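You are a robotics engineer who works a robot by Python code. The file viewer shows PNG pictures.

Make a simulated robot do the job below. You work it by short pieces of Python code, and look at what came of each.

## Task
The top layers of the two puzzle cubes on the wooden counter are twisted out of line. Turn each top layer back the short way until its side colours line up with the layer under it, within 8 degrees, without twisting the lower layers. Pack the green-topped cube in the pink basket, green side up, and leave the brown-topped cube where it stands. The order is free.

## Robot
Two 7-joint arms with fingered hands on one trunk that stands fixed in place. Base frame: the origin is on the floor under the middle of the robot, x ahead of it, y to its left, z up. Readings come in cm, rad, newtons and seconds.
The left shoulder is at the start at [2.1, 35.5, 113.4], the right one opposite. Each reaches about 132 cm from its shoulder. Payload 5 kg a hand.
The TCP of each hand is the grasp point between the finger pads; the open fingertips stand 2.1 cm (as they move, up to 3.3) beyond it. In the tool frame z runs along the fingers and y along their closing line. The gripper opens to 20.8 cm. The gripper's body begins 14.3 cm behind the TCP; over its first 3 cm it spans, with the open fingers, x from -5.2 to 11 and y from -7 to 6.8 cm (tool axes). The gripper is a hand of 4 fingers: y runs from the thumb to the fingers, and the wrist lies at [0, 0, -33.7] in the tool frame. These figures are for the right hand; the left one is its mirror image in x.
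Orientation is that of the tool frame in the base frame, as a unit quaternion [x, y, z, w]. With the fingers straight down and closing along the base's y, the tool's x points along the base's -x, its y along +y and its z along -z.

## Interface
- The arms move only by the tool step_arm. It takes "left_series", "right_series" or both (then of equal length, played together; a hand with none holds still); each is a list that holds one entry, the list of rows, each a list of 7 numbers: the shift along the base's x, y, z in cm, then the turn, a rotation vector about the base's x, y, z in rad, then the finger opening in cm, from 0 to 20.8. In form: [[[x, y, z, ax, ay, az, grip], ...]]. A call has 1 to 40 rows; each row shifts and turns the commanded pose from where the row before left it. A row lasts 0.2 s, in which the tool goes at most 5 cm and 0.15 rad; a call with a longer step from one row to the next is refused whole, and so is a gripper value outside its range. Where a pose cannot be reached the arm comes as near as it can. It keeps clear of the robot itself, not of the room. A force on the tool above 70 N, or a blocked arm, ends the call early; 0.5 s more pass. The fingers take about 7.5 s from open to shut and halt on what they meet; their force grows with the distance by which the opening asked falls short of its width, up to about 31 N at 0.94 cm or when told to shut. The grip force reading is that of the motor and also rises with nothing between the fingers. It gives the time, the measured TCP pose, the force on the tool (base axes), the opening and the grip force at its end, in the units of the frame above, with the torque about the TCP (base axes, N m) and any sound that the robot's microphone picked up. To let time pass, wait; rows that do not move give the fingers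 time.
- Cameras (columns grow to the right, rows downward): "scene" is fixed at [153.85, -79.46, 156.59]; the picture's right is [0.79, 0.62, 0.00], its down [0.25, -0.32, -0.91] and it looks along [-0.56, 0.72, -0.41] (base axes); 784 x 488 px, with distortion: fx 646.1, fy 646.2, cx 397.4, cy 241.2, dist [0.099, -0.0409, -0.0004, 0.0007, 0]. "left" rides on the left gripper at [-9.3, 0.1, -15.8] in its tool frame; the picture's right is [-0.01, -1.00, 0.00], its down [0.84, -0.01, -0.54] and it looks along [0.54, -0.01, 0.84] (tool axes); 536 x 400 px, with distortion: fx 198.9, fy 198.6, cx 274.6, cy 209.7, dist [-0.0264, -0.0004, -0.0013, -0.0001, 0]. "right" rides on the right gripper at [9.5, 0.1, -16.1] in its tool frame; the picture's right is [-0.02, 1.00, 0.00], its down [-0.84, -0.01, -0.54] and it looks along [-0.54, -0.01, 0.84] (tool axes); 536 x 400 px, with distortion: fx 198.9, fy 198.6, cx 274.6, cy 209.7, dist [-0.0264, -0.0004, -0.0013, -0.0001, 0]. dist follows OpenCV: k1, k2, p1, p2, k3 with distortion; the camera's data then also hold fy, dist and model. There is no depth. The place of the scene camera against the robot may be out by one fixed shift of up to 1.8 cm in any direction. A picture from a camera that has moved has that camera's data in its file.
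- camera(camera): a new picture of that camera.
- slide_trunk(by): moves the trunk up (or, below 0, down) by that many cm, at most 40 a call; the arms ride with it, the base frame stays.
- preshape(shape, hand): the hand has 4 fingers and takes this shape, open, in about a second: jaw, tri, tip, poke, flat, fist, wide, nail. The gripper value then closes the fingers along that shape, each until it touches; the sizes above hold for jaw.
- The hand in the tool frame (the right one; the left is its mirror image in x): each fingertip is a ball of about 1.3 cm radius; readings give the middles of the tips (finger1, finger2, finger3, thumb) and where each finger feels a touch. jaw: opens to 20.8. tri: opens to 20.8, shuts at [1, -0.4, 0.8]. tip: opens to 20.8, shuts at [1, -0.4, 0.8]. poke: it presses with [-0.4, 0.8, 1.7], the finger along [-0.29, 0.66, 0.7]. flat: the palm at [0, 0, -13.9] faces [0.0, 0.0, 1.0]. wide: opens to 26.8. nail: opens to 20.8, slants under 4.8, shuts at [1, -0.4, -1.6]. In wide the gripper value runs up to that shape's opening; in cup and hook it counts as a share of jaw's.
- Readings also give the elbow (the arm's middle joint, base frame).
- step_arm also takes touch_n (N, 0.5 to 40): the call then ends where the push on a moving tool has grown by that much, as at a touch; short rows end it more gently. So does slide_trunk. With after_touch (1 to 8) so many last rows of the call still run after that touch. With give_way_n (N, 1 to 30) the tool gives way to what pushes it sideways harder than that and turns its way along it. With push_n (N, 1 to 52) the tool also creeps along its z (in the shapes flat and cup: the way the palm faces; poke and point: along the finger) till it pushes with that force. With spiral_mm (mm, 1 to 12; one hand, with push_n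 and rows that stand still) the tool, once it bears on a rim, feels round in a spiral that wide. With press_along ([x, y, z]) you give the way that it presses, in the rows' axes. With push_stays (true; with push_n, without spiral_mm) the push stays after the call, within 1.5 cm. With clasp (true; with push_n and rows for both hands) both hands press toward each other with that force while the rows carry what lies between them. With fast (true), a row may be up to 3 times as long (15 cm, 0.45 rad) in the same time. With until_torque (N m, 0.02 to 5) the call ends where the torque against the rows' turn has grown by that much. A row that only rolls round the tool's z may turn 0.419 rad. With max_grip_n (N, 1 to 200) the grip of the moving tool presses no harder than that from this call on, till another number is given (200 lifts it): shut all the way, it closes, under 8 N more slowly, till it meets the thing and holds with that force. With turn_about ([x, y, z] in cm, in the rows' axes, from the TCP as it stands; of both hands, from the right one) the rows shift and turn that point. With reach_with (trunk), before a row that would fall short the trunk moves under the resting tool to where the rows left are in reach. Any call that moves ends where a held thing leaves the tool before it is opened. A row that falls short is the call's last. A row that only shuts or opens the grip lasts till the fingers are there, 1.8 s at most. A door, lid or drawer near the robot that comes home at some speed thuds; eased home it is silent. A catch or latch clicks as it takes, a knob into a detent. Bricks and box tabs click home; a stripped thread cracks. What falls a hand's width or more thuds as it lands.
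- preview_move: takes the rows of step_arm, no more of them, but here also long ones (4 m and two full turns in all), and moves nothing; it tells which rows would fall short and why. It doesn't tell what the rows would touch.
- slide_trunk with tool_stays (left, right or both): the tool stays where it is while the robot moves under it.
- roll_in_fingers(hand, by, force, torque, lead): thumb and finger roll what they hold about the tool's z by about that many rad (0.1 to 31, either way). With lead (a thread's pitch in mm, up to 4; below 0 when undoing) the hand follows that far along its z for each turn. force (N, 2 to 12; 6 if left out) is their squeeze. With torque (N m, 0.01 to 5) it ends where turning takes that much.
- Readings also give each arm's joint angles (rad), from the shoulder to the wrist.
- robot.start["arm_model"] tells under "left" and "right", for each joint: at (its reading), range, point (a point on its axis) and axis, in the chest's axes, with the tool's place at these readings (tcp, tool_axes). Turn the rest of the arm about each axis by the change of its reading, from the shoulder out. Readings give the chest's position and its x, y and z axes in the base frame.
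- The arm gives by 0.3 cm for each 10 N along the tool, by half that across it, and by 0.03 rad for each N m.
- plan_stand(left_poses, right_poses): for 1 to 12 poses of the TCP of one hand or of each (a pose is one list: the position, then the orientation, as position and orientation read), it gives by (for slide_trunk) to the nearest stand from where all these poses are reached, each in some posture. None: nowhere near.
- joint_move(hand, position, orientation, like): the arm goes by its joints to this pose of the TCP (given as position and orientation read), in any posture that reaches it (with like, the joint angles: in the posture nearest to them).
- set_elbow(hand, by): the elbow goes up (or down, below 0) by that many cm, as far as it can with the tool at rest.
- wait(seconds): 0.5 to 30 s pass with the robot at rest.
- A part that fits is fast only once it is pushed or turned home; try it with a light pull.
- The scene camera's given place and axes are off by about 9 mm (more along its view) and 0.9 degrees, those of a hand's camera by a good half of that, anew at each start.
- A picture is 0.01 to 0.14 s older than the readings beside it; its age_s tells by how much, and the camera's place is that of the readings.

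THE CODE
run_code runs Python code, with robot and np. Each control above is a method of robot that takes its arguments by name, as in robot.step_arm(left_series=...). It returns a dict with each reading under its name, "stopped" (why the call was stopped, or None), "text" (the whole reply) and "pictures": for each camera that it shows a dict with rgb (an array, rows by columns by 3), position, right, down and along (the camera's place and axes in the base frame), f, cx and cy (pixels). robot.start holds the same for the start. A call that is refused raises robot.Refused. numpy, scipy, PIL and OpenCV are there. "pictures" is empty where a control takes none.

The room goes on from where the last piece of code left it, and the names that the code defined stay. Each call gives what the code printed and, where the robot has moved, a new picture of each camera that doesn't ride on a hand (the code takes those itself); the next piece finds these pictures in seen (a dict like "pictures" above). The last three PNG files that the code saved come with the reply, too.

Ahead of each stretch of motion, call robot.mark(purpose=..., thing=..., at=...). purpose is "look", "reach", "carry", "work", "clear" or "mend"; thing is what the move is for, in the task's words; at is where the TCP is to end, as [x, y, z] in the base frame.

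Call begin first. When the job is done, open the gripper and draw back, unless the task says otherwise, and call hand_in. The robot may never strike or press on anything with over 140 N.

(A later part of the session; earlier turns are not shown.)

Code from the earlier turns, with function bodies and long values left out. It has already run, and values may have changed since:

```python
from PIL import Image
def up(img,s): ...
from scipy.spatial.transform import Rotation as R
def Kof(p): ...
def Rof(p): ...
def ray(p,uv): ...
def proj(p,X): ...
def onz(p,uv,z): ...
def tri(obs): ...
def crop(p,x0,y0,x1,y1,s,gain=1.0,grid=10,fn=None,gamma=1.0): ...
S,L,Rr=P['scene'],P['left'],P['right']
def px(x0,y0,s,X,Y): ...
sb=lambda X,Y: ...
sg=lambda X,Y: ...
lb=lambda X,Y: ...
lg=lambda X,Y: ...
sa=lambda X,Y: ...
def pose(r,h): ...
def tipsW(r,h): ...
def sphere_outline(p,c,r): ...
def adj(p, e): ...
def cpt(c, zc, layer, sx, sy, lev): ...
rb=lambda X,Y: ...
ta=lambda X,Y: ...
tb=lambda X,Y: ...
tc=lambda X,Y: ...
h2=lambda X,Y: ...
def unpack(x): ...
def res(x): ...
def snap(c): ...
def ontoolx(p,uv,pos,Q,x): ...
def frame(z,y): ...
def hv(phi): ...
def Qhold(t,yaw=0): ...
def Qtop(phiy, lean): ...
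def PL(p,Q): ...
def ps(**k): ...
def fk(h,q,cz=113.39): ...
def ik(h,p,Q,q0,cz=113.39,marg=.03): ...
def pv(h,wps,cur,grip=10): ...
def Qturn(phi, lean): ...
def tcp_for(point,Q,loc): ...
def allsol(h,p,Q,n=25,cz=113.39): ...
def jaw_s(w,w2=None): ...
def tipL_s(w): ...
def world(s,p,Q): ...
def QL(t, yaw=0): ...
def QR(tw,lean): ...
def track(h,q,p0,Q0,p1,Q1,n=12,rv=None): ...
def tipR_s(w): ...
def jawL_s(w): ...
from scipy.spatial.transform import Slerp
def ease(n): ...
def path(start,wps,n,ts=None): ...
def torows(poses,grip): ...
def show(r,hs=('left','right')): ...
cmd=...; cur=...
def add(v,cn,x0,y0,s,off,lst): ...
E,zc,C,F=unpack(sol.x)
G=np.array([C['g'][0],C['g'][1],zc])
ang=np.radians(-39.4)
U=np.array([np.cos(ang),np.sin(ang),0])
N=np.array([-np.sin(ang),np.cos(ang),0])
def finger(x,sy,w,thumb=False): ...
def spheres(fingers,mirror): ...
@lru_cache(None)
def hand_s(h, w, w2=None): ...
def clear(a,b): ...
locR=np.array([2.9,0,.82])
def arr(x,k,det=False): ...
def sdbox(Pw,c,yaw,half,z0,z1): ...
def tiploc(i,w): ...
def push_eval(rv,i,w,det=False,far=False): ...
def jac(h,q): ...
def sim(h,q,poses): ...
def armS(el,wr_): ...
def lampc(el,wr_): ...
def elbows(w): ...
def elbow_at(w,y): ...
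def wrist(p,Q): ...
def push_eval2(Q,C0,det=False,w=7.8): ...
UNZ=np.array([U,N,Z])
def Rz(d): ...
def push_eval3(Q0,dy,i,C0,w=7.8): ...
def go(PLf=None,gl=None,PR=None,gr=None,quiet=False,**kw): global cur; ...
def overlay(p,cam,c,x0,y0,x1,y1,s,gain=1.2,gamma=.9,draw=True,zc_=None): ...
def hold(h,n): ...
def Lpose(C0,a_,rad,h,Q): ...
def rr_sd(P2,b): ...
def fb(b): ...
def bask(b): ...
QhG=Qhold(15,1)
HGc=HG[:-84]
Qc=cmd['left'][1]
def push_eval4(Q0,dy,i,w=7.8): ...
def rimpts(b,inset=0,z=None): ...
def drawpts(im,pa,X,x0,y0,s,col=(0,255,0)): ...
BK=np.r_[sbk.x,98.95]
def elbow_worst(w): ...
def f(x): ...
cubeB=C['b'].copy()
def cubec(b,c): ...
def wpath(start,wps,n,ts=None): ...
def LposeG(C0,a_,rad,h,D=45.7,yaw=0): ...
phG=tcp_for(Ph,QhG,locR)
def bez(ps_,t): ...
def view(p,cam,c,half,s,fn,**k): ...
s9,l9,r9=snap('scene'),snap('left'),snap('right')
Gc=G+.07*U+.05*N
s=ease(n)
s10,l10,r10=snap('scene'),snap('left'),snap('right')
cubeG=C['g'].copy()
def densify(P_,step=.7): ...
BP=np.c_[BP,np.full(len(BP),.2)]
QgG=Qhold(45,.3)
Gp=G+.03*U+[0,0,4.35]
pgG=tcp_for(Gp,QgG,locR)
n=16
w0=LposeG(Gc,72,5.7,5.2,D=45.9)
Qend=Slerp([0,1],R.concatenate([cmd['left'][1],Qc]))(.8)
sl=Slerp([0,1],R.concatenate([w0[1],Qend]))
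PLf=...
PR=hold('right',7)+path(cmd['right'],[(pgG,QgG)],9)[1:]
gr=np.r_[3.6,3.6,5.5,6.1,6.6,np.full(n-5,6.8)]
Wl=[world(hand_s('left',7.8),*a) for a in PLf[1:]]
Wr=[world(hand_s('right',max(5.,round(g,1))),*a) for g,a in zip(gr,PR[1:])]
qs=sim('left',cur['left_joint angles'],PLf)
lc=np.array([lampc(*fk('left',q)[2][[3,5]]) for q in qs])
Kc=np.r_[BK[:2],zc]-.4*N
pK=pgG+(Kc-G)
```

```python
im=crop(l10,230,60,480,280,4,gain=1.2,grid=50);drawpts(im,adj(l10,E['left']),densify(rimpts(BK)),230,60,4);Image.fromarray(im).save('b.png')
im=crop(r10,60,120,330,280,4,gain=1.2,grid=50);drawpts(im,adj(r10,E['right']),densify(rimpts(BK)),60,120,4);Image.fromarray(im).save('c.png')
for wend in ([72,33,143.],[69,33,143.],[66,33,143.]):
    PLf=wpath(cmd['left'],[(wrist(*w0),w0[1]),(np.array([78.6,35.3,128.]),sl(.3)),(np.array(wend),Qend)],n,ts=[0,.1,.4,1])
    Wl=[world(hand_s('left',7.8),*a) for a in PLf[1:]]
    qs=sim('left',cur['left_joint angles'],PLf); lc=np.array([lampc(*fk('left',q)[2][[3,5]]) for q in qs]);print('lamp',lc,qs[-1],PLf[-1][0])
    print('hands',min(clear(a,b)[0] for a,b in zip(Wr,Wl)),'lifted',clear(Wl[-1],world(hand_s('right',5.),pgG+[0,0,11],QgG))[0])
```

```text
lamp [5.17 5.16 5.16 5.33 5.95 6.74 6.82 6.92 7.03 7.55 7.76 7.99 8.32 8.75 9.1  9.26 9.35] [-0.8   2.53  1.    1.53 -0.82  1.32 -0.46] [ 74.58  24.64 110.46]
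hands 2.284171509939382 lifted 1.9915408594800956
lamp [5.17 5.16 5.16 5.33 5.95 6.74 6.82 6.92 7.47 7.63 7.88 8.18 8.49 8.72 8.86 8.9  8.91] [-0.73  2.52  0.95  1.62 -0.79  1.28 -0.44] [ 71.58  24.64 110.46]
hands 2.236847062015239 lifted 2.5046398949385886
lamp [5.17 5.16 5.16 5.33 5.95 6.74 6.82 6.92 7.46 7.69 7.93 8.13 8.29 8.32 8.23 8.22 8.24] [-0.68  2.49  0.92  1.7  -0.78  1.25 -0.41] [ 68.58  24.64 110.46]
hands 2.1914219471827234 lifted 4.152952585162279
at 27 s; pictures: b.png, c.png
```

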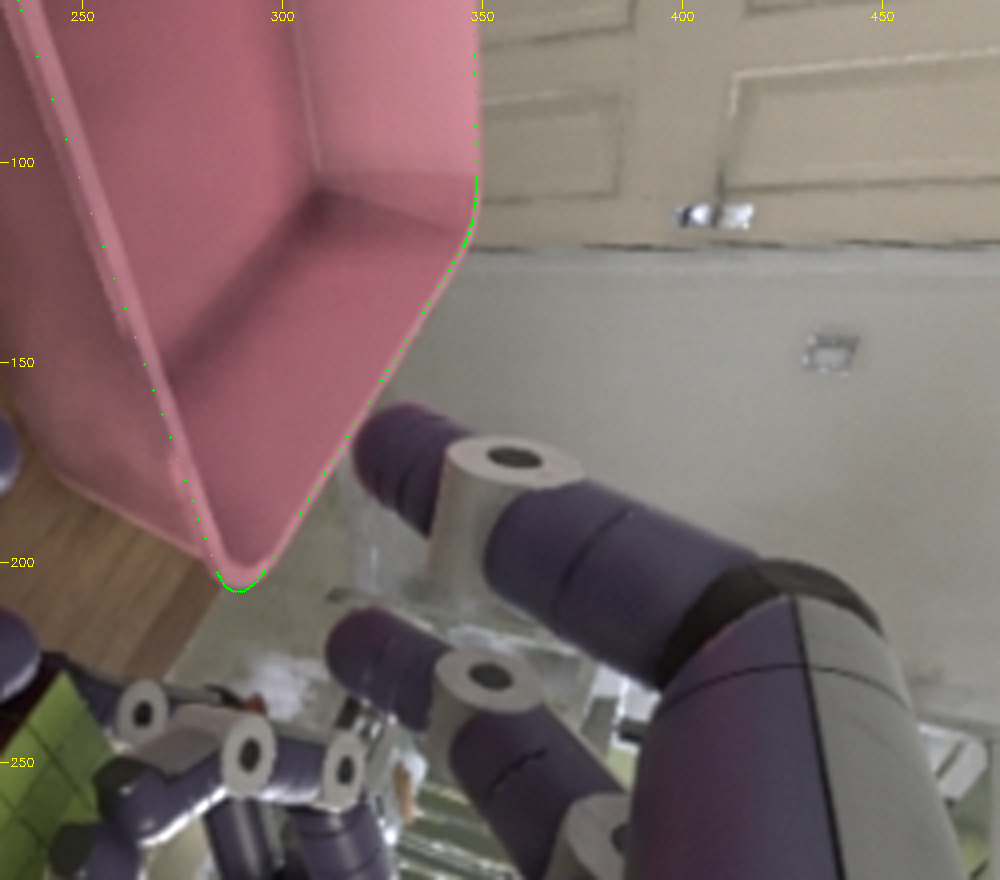

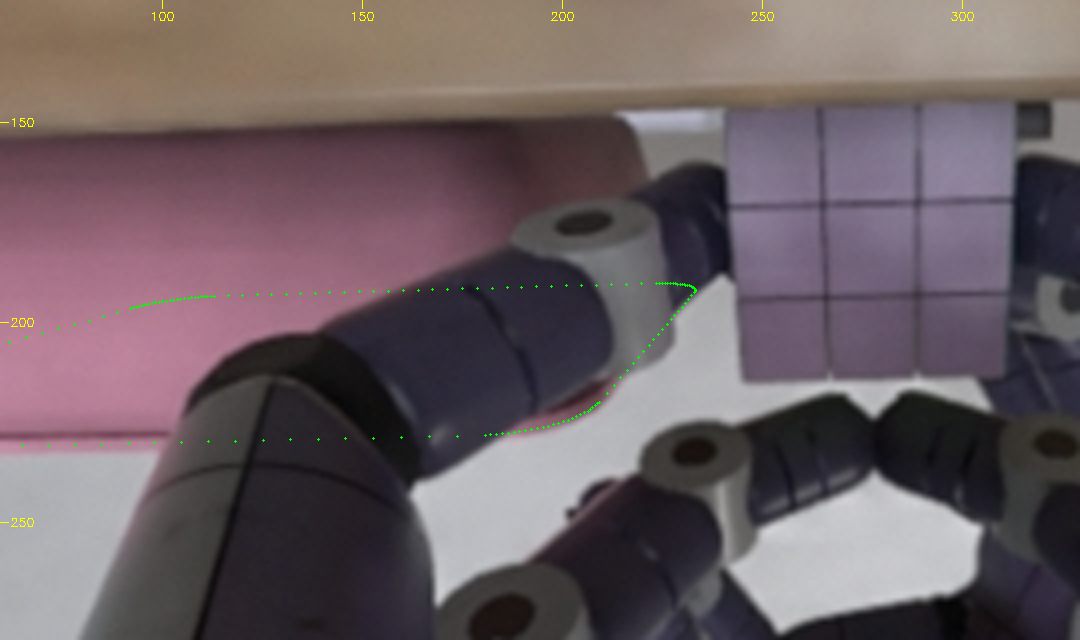

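```python
n=14
PLf=wpath(cmd['left'],[(wrist(*w0),w0[1]),(np.array([78.8,35.5,128.]),sl(.3)),(np.array([66,34.,144.]),Qend)],n,ts=[0,.1,.42,1])
gr=np.r_[np.full(7,3.6),5.4,6.0,np.full(n-9,6.6)]
Wl=[world(hand_s('left',7.8),*a) for a in PLf[1:]]
hc=min(clear(world(hand_s('right',6.6),*cmd['right']),b)[0] for b in Wl); hc2=min(clear(HGc,b)[0] for b in Wl)
qs=sim('left',cur['left_joint angles'],PLf); lc=np.array([lampc(*fk('left',q)[2][[3,5]]) for q in qs]);print(hc,hc2,lc)
assert min(hc,hc2)>1.5 and lc.min()>4.5
robot.mark(purpose='clear',thing='green-topped cube',at=[float(v) for v in PLf[-1][0]])
go(PLf,8.0,hold('right',n),gr)
r11=snap('right'); l11=snap('left'); print((tipsW(cur,'right')-G)@UNZ.T)
view(r11,'right',cubeG,55,8,'c.png'); view(l11,'left',cubeB,35,14,'b.png')
```

```text
2.4980420875858895 2.5697211789026824 [5.17 5.16 5.16 5.47 6.23 7.12 7.22 7.36 7.69 7.93 8.15 8.16 8.07 8.08 8.12]
stopped: None clock 30.5
  left_position: [68.68, 25.67, 111.54]
  left_orientation: [-0.199, 0.97, -0.136, 0.016]
  left_force: [0.1, -0.1, -0.6]
  left_torque: [-0.05, 0.04, 0.01]
  left_grip_width: 7.94
  left_finger_force: 0.0
  left_shape: jaw
  left_fingertips: [[-2.92, 5.16, 0.85], [2.94, 5.26, 0.97], [2.88, -5.2, 0.92], [-2.95, -5.33, 0.75]]
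  left_joint angles: [-0.682, 2.461, 0.944, 1.689, -0.798, 1.279, -0.412]
  left_elbow: [30.16, 65.28, 144.3]
  right_position: [85.78, 10.6, 96.47]
  right_orientation: [-0.346, 0.714, 0.267, 0.547]
  right_force: [-0.6, 0.1, 0.9]
  right_torque: [0.01, 0.01, 0.02]
  right_grip_width: 6.71
  right_finger_force: 0.0
  right_shape: tip
  right_fingertips: [[2.93, 4.54, 0.87], [-2.94, 4.46, 0.75], [-2.9, -4.54, 0.88], [2.84, -4.54, 0.81]]
  right_joint angles: [1.223, 0.508, -1.285, 1.787, -2.47, 0.525, 2.208]
  right_elbow: [45.92, -57.21, 98.37]
  left joints allow a turn about the tool's z of: [2.793, -3.491]
  right joints allow a turn about the tool's z of: [1.92, -5.934]
  chest position: [0.12, 0.06, 113.46]
left err [0.1  0.03 0.08] [-0.58 -0.47  0.19]
right err [ 0.12 -0.06  0.01] [0.09 0.13 0.23]
lamp 7.0
[[-4.42 -0.73  2.38]
 [-4.35  0.68  8.08]
 [ 4.64  0.98  7.98]
 [ 4.66 -0.57  2.45]]
c.png x0,y0,s 221 120 8
b.png x0,y0,s 180 135 14
at 30 s; pictures: scene, c.png, b.png
```

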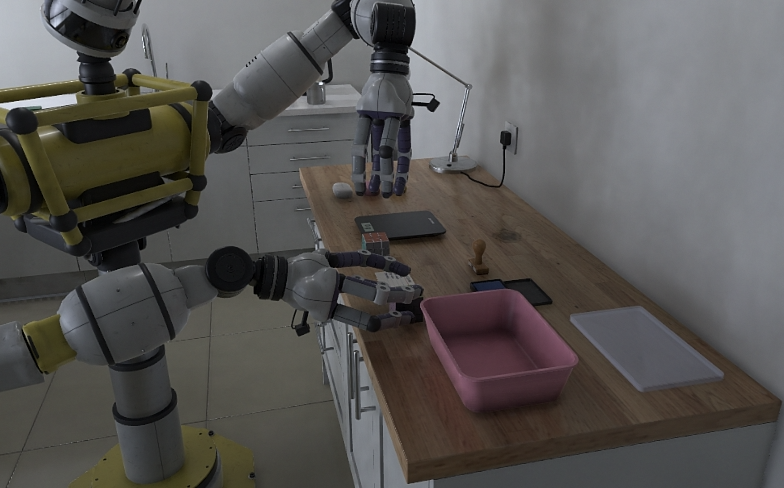

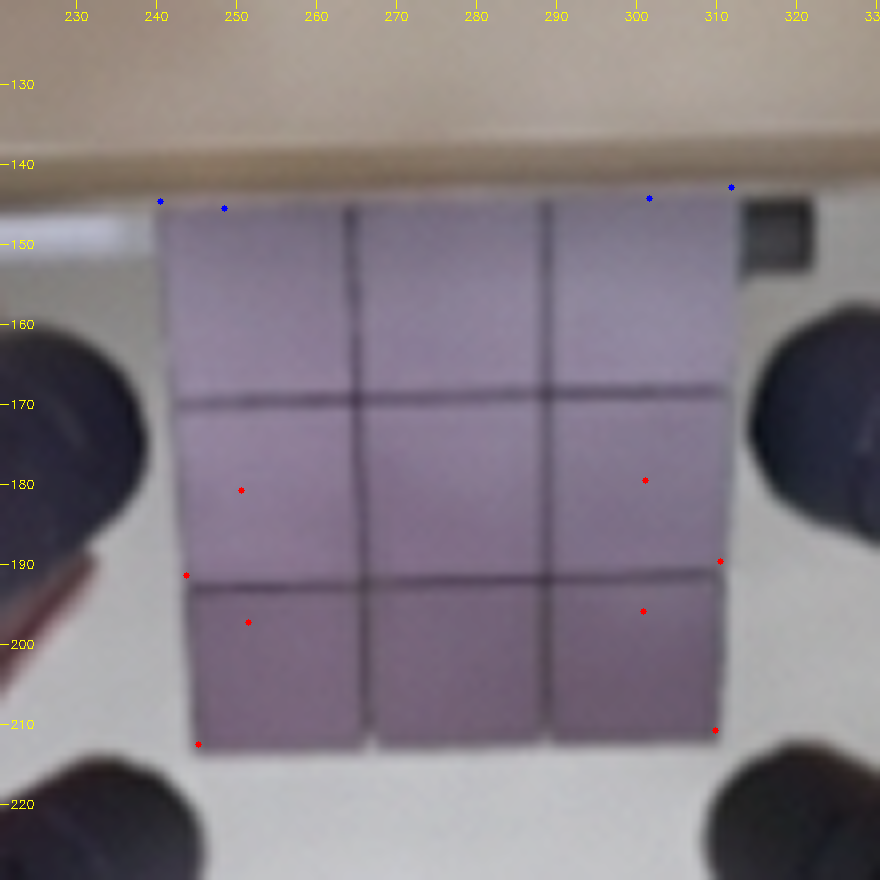

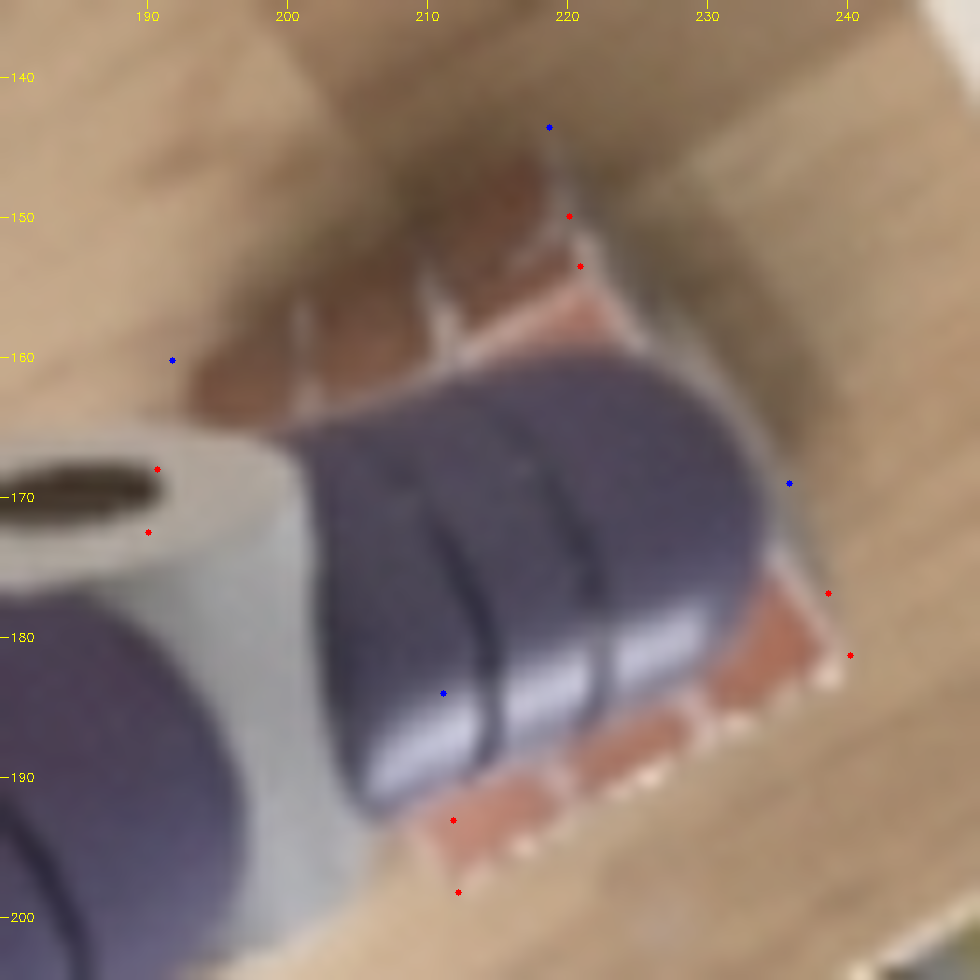

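```python
def ppath(start,wps,n,ts=None):
    P_=path((start[0]+start[1].apply(locR),start[1]),wps,n,ts); return [(tcp_for(p,Q,locR),Q) for p,Q in P_]
PR=ppath(cmd['right'],[(Gp,QgG)],9); PR+=[PR[-1]]*9
gr=np.r_[np.full(10,6.6),6.0,5.4,4.8,4.2,3.6,3.6,3.6,3.6]
robot.mark(purpose='reach',thing='green-topped cube',at=[float(v) for v in pgG])
go(None,None,PR,gr,max_grip_n=20)
r12=snap('right'); print((tipsW(cur,'right')-G)@UNZ.T)
view(r12,'right',cubeG,80,6,'c.png')
```

```text
stopped: None clock 35.0
  left_position: [68.64, 25.72, 111.57]
  left_orientation: [-0.199, 0.971, -0.131, 0.013]
  left_force: [0.3, 0.6, 0.1]
  left_mean force: [-0.12, 0.22, 0.07]
  left_torque: [0.02, -0.04, 0.01]
  left_grip_width: 7.94
  left_finger_force: 0.1
  left_shape: jaw
  left_fingertips: [[-2.92, 5.16, 0.85], [2.94, 5.26, 0.97], [2.88, -5.2, 0.92], [-3.01, -5.27, 0.83]]
  left_joint angles: [-0.684, 2.466, 0.942, 1.682, -0.794, 1.288, -0.414]
  left_elbow: [30.38, 65.16, 144.22]
  right_position: [86.98, 12.47, 97.97]
  right_orientation: [-0.397, 0.835, 0.164, 0.345]
  right_force: [0.8, -0.5, 0.7]
  right_mean force: [-0.09, 0.04, 0.29]
  right_torque: [0.02, 0.0, 0.0]
  right_grip_width: 4.39
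  right_finger_force: 19.6
  right_shape: tip
  right_fingertips: [[2.9, 3.78, 0.8], [-2.84, 1.21, 0.05], [-2.91, -1.19, 0.04], [2.91, -3.71, 0.82]]
  right_touch: [[2.89, 2.79, 0.81], -, -, [3.0, -2.88, 0.88]]
  right_joint angles: [1.599, 0.319, -1.436, 1.511, -1.813, 0.969, 1.937]
  right_elbow: [51.64, -47.99, 115.27]
  right joints allow a turn about the tool's z of: [1.047, -4.887]
  chest position: [0.1, 0.06, 113.48]
left err [0.06 0.08 0.11] [-0.08 -0.02  0.13]
right err [-0.1   0.11 -0.06] [-0.08  0.06 -0.04]
lamp 7.1
[[-3.9  -0.01  4.3 ]
 [-1.35  3.53  8.89]
 [ 1.05  3.59  8.94]
 [ 3.59  0.03  4.28]]
c.png x0,y0,s 194 76 6
at 35 s; pictures: scene, c.png
```

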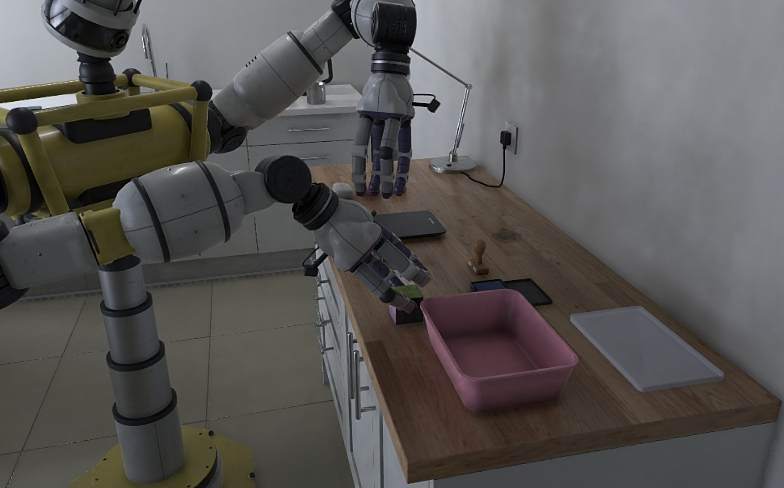

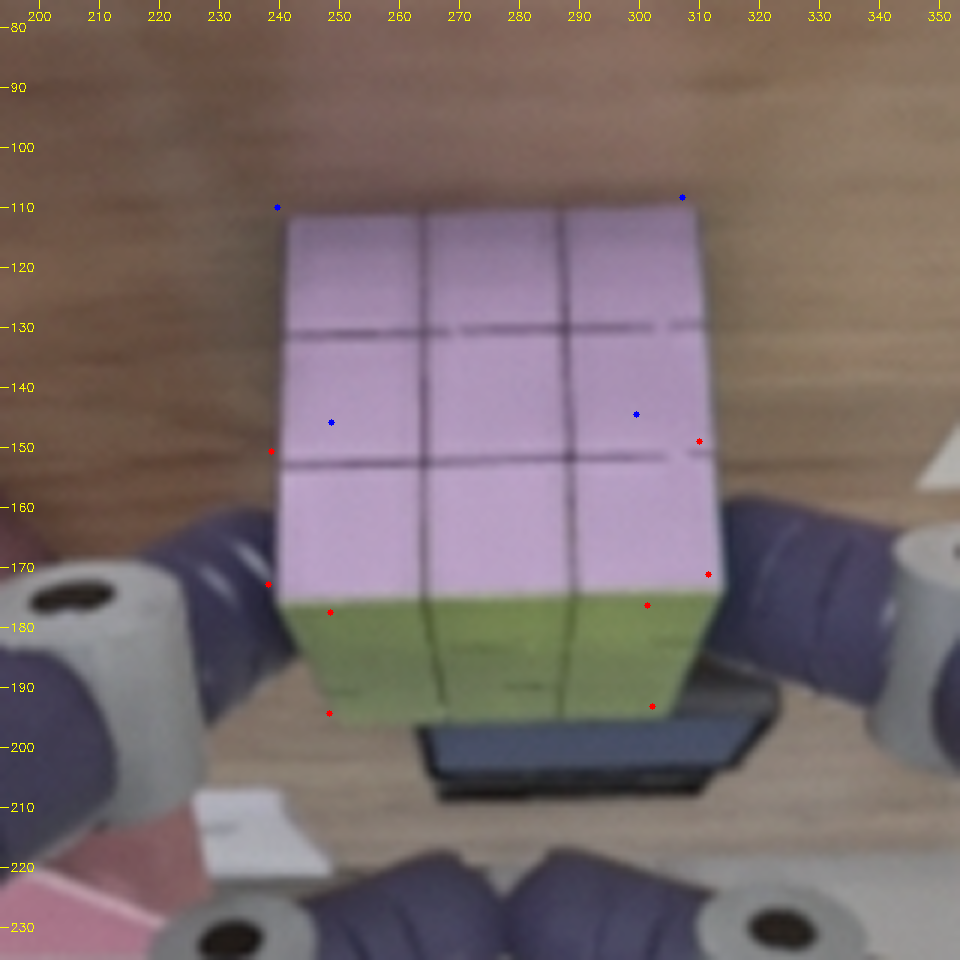

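```python
D=Kc-G
wps=[(pgG+[0,0,8.5]+.02*D,QgG),(pgG+[0,0,11.3]+.25*D,QgG),(pgG+[0,0,11]+.68*D,QgG),(pgG+[0,0,7.5]+.96*D,QgG),(pgG+D+[0,0,1.3],QgG)]
PR=path(cmd['right'],wps,22)
cs=[sdbox(BP,(G+p-pgG)[:2],ang,[2.8,2.8],zc+p[2]-pgG[2],zc+p[2]-pgG[2]+5.6).min() for p,Q in PR]
Wr=[world(hand_s('right',5.,0.),*a) for a in PR]; Wl=world(hand_s('left',7.8),*cmd['left'])
m=(min(cs),min(clear(b,BP)[0] for b in Wr),min(clear(b,Wl)[0] for b in Wr)); print(m)
assert min(m)>1.3
robot.mark(purpose='carry',thing='green-topped cube',at=[float(v) for v in pgG+D+[0,0,.3]])
go(None,None,PR,3.6)
r13=snap('right'); crop(r13,100,40,450,300,3,gain=1.2,grid=50,fn='c.png');
```

```text
(np.float64(3.1274837654922414), np.float64(2.0664023976474097), np.float64(6.679521563905589))
stopped: None clock 40.0
  left_position: [68.63, 25.72, 111.58]
  left_orientation: [-0.199, 0.971, -0.131, 0.013]
  left_force: [-0.4, -0.5, -0.3]
  left_torque: [-0.04, -0.03, 0.01]
  left_grip_width: 7.94
  left_finger_force: 0.1
  left_shape: jaw
  left_fingertips: [[-2.92, 5.16, 0.85], [2.94, 5.26, 0.97], [2.88, -5.2, 0.92], [-3.01, -5.27, 0.83]]
  left_joint angles: [-0.682, 2.468, 0.944, 1.681, -0.792, 1.292, -0.414]
  left_elbow: [30.44, 65.03, 144.05]
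  right_position: [109.38, 6.46, 99.24]
  right_orientation: [-0.397, 0.835, 0.164, 0.345]
  right_force: [0.2, 0.3, -0.6]
  right_torque: [-0.04, -0.03, -0.05]
  right_grip_width: 4.38
  right_finger_force: 20.1
  right_shape: tip
  right_fingertips: [[2.9, 3.78, 0.8], [-2.84, 1.21, 0.05], [-2.91, -1.19, 0.04], [2.91, -3.71, 0.82]]
  right_touch: [[2.94, 2.76, 0.8], -, -, [3.0, -2.79, 0.81]]
  right_joint angles: [1.6, 0.031, -1.286, 0.604, -1.517, 1.012, 1.182]
  right_elbow: [53.04, -33.78, 115.47]
  right joints allow a turn about the tool's z of: [1.745, -4.189]
  chest position: [0.01, -0.07, 113.23]
left err [0.05 0.08 0.12] [-0.08 -0.02  0.13]
right err [-0.02  0.02 -0.09] [-0.08  0.06 -0.04]
lamp 7.1
at 40 s; pictures: scene, c.png
```

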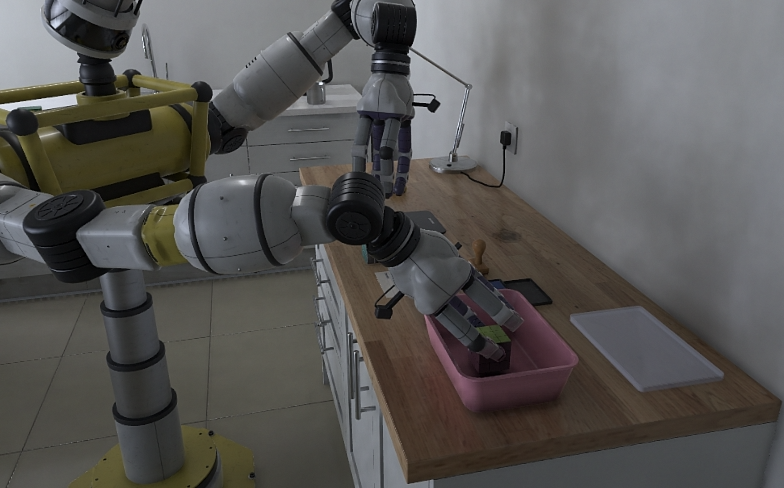

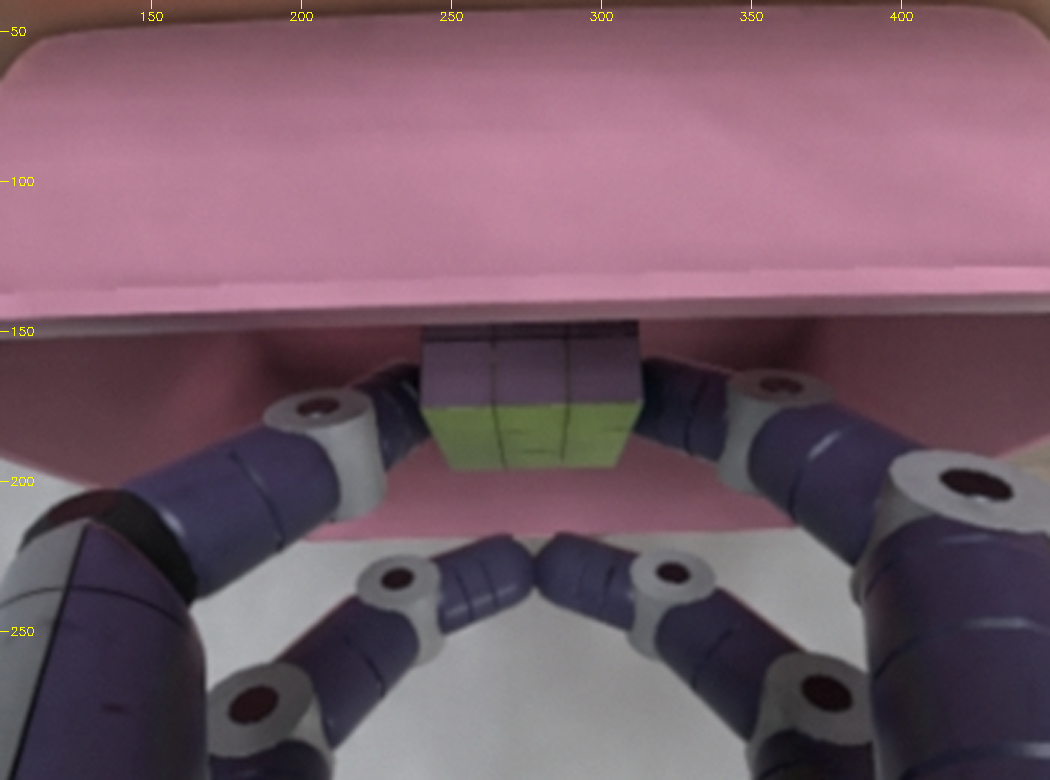

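```python
p0,Qq=cmd['right']
PR=[(p0-[0,0,.2*i],Qq) for i in range(9)]
go(None,None,PR,3.6,touch_n=3.5)
print('above counter level',cur['right_position'][2]-97.97)
```

```text
stopped: stopped in row 7 (right hand): the force on the tool changed by as much as was asked; the commanded pose now lies on the row's line, as far along as the tool got clock 41.9
  left_position: [68.63, 25.71, 111.58]
  left_orientation: [-0.199, 0.971, -0.131, 0.013]
  left_force: [-0.4, -0.9, 0.4]
  left_torque: [0.0, 0.01, -0.02]
  left_grip_width: 7.94
  left_finger_force: 0.1
  left_shape: jaw
  left_fingertips: [[-2.92, 5.16, 0.85], [2.94, 5.26, 0.97], [2.88, -5.2, 0.92], [-3.01, -5.27, 0.83]]
  left_joint angles: [-0.682, 2.468, 0.944, 1.681, -0.792, 1.292, -0.415]
  left_elbow: [30.44, 65.03, 144.05]
  right_position: [109.41, 6.44, 98.4]
  right_orientation: [-0.398, 0.834, 0.165, 0.344]
  right_force: [-0.9, 0.1, 0.7]
  right_torque: [-0.01, 0.03, 0.04]
  right_grip_width: 4.38
  right_finger_force: 20.6
  right_shape: tip
  right_fingertips: [[2.9, 3.78, 0.8], [-2.84, 1.21, 0.05], [-2.91, -1.19, 0.04], [2.91, -3.71, 0.82]]
  right_touch: [[2.91, 2.78, 0.82], -, -, [2.86, -2.81, 0.72]]
  right_joint angles: [1.59, 0.033, -1.29, 0.609, -1.518, 1.005, 1.18]
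  right_elbow: [53.14, -33.48, 114.68]
  right joints allow a turn about the tool's z of: [1.745, -4.189]
  chest position: [0.01, -0.08, 113.22]
  stopped in row 7 (right hand): the force on the tool changed by as much as was asked; the commanded pose now lies on the row's line, as far along as the tool got
left err [0.05 0.07 0.12] [-0.08 -0.02  0.13]
right err [0. 0. 0.] [0. 0. 0.]
lamp 7.1
above counter level 0.4300000000000068
at 42 s; pictures: scene
```

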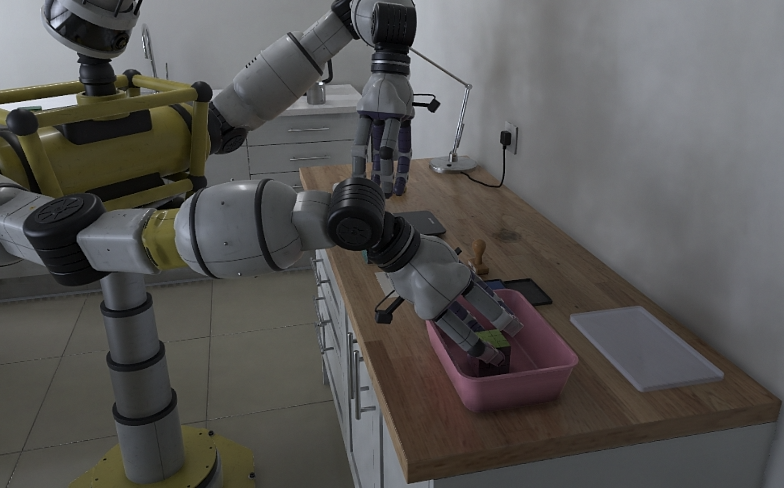

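```python
p0,Qq=cmd['right']
pend=p0+[0,0,17]-6*N-2*U
PR=hold('right',6)+path(cmd['right'],[(p0+[0,0,5]-.8*N,Qq),(pend,Qq)],11)[1:]
gr=np.r_[5.4,6.0,6.6,7.2,7.8,np.full(5,8.0),np.linspace(8.5,10.5,7)]
m=min(clear(world(hand_s('right',round(g,1)),*a),BP)[0] for g,a in zip(gr,PR[1:])); print(m); assert m>1.5
robot.mark(purpose='clear',thing='green-topped cube',at=[float(v) for v in pend])
go(None,None,PR,gr)
s14,r14=snap('scene'),snap('right')
cubeK=cubeG.copy();cubeK[:2]=Kc[:2]
view(r14,'right',cubeK,45,10,'c.png',draw=False,gain=1.5)
a=crop(s14,350,222,400,272,12,gain=1.6,gamma=.8);b=crop(s14,462,322,522,382,10,gain=1.8,gamma=.7)
Image.fromarray(np.hstack([a,b])).save('a.png')
d=np.abs(s14['rgb'].astype(int)-S['rgb'].astype(int)).max(2); Image.fromarray(up(np.clip(d*4,0,255).astype(np.uint8)[20:,290:],2)).save('b.png')
```

```text
2.4659052234241345
stopped: None clock 47.2
  left_position: [68.71, 25.78, 111.48]
  left_orientation: [-0.199, 0.971, -0.131, 0.013]
  left_force: [1.8, 0.2, 0.1]
  left_torque: [0.02, 0.0, -0.02]
  left_grip_width: 7.94
  left_finger_force: 0.0
  left_shape: jaw
  left_fingertips: [[-2.92, 5.16, 0.85], [2.94, 5.26, 0.97], [2.88, -5.2, 0.92], [-3.01, -5.27, 0.83]]
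  left_joint angles: [-0.682, 2.468, 0.944, 1.681, -0.792, 1.292, -0.415]
  left_elbow: [30.44, 65.03, 144.05]
  right_position: [104.08, 3.09, 115.42]
  right_orientation: [-0.397, 0.834, 0.165, 0.346]
  right_force: [-0.1, 1.3, -0.1]
  right_torque: [0.01, 0.0, -0.04]
  right_grip_width: 10.45
  right_finger_force: 0.0
  right_shape: tip
  right_fingertips: [[2.86, 6.54, 0.84], [-2.86, 6.54, 0.76], [-2.8, -6.51, 0.93], [2.92, -6.45, 0.77]]
  right_joint angles: [1.751, 0.154, -1.271, 0.81, -1.496, 1.161, 1.34]
  right_elbow: [51.7, -39.73, 123.13]
  right joints allow a turn about the tool's z of: [1.571, -4.189]
  chest position: [0.02, -0.07, 113.23]
left err [0.13 0.14 0.02] [-0.08 -0.02  0.13]
right err [0.02 0.02 0.02] [ 0.13 -0.17 -0.13]
lamp 7.1
c.png x0,y0,s 213 20 10
at 47 s; pictures: scene, c.png, a.png, b.png
```

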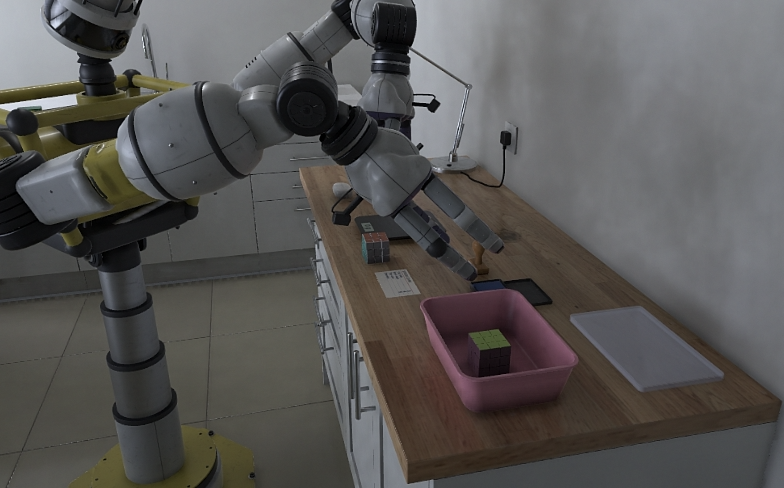

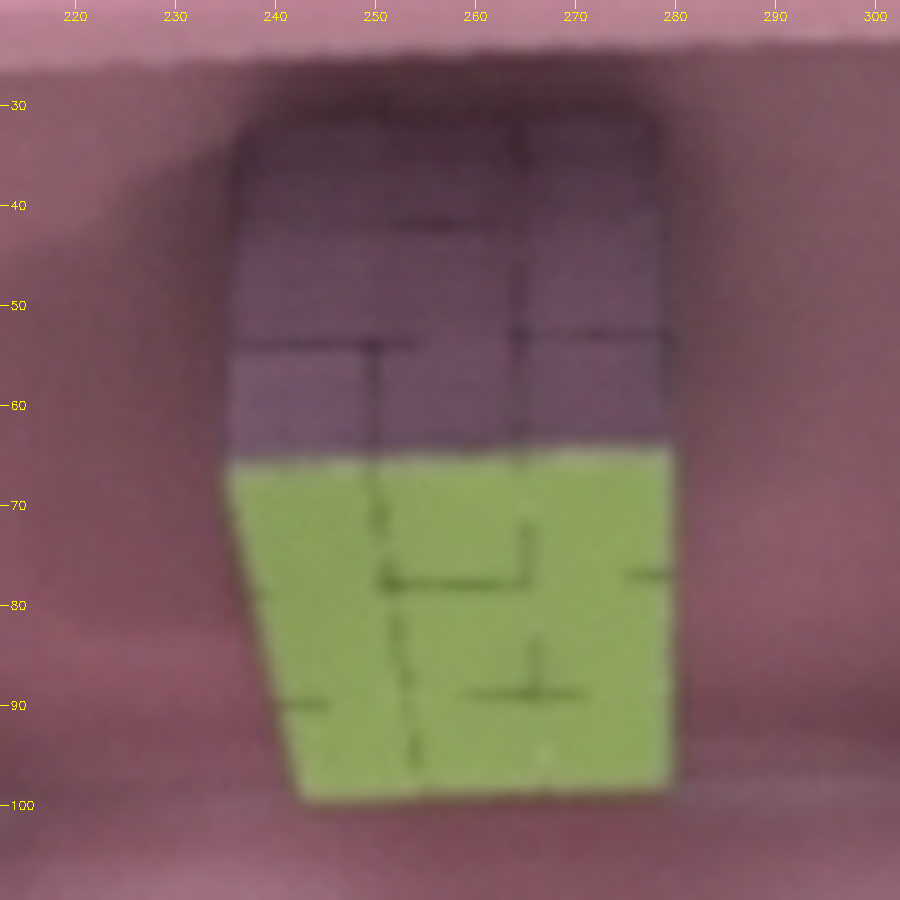

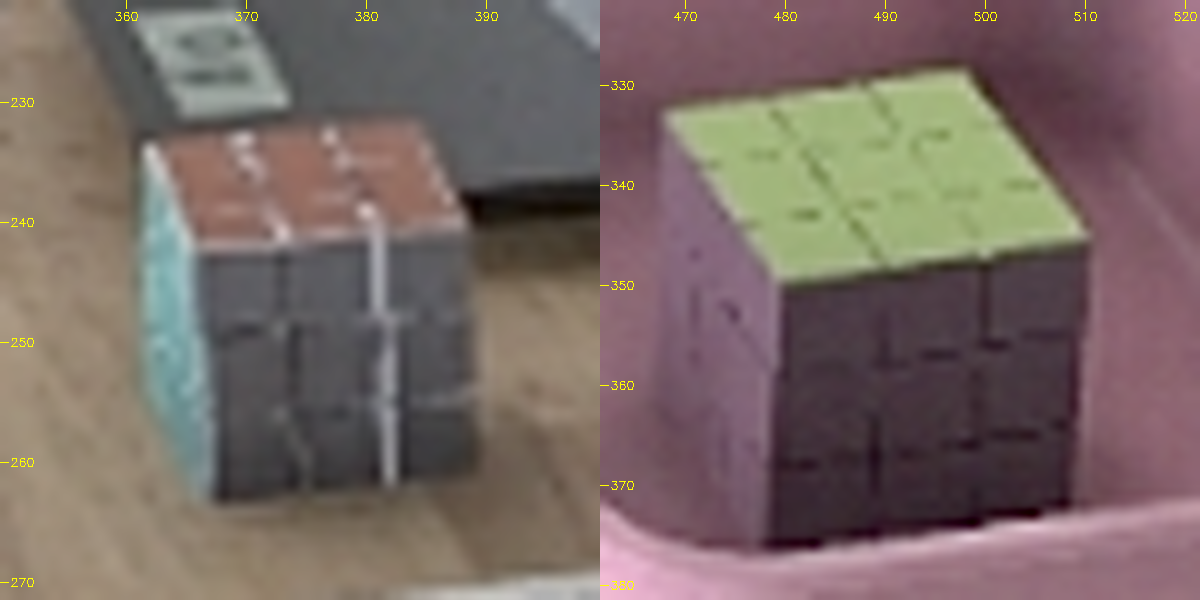

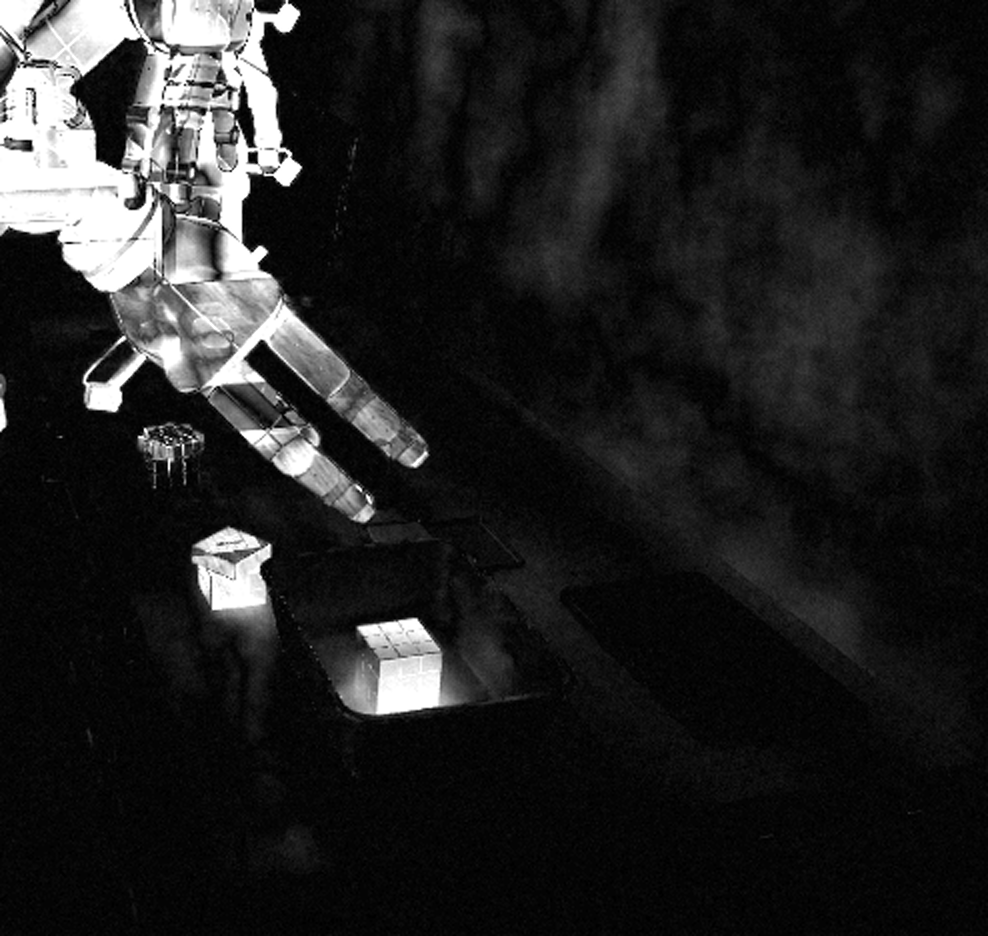

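Request:
hand_in()

```text
Handed in.
```

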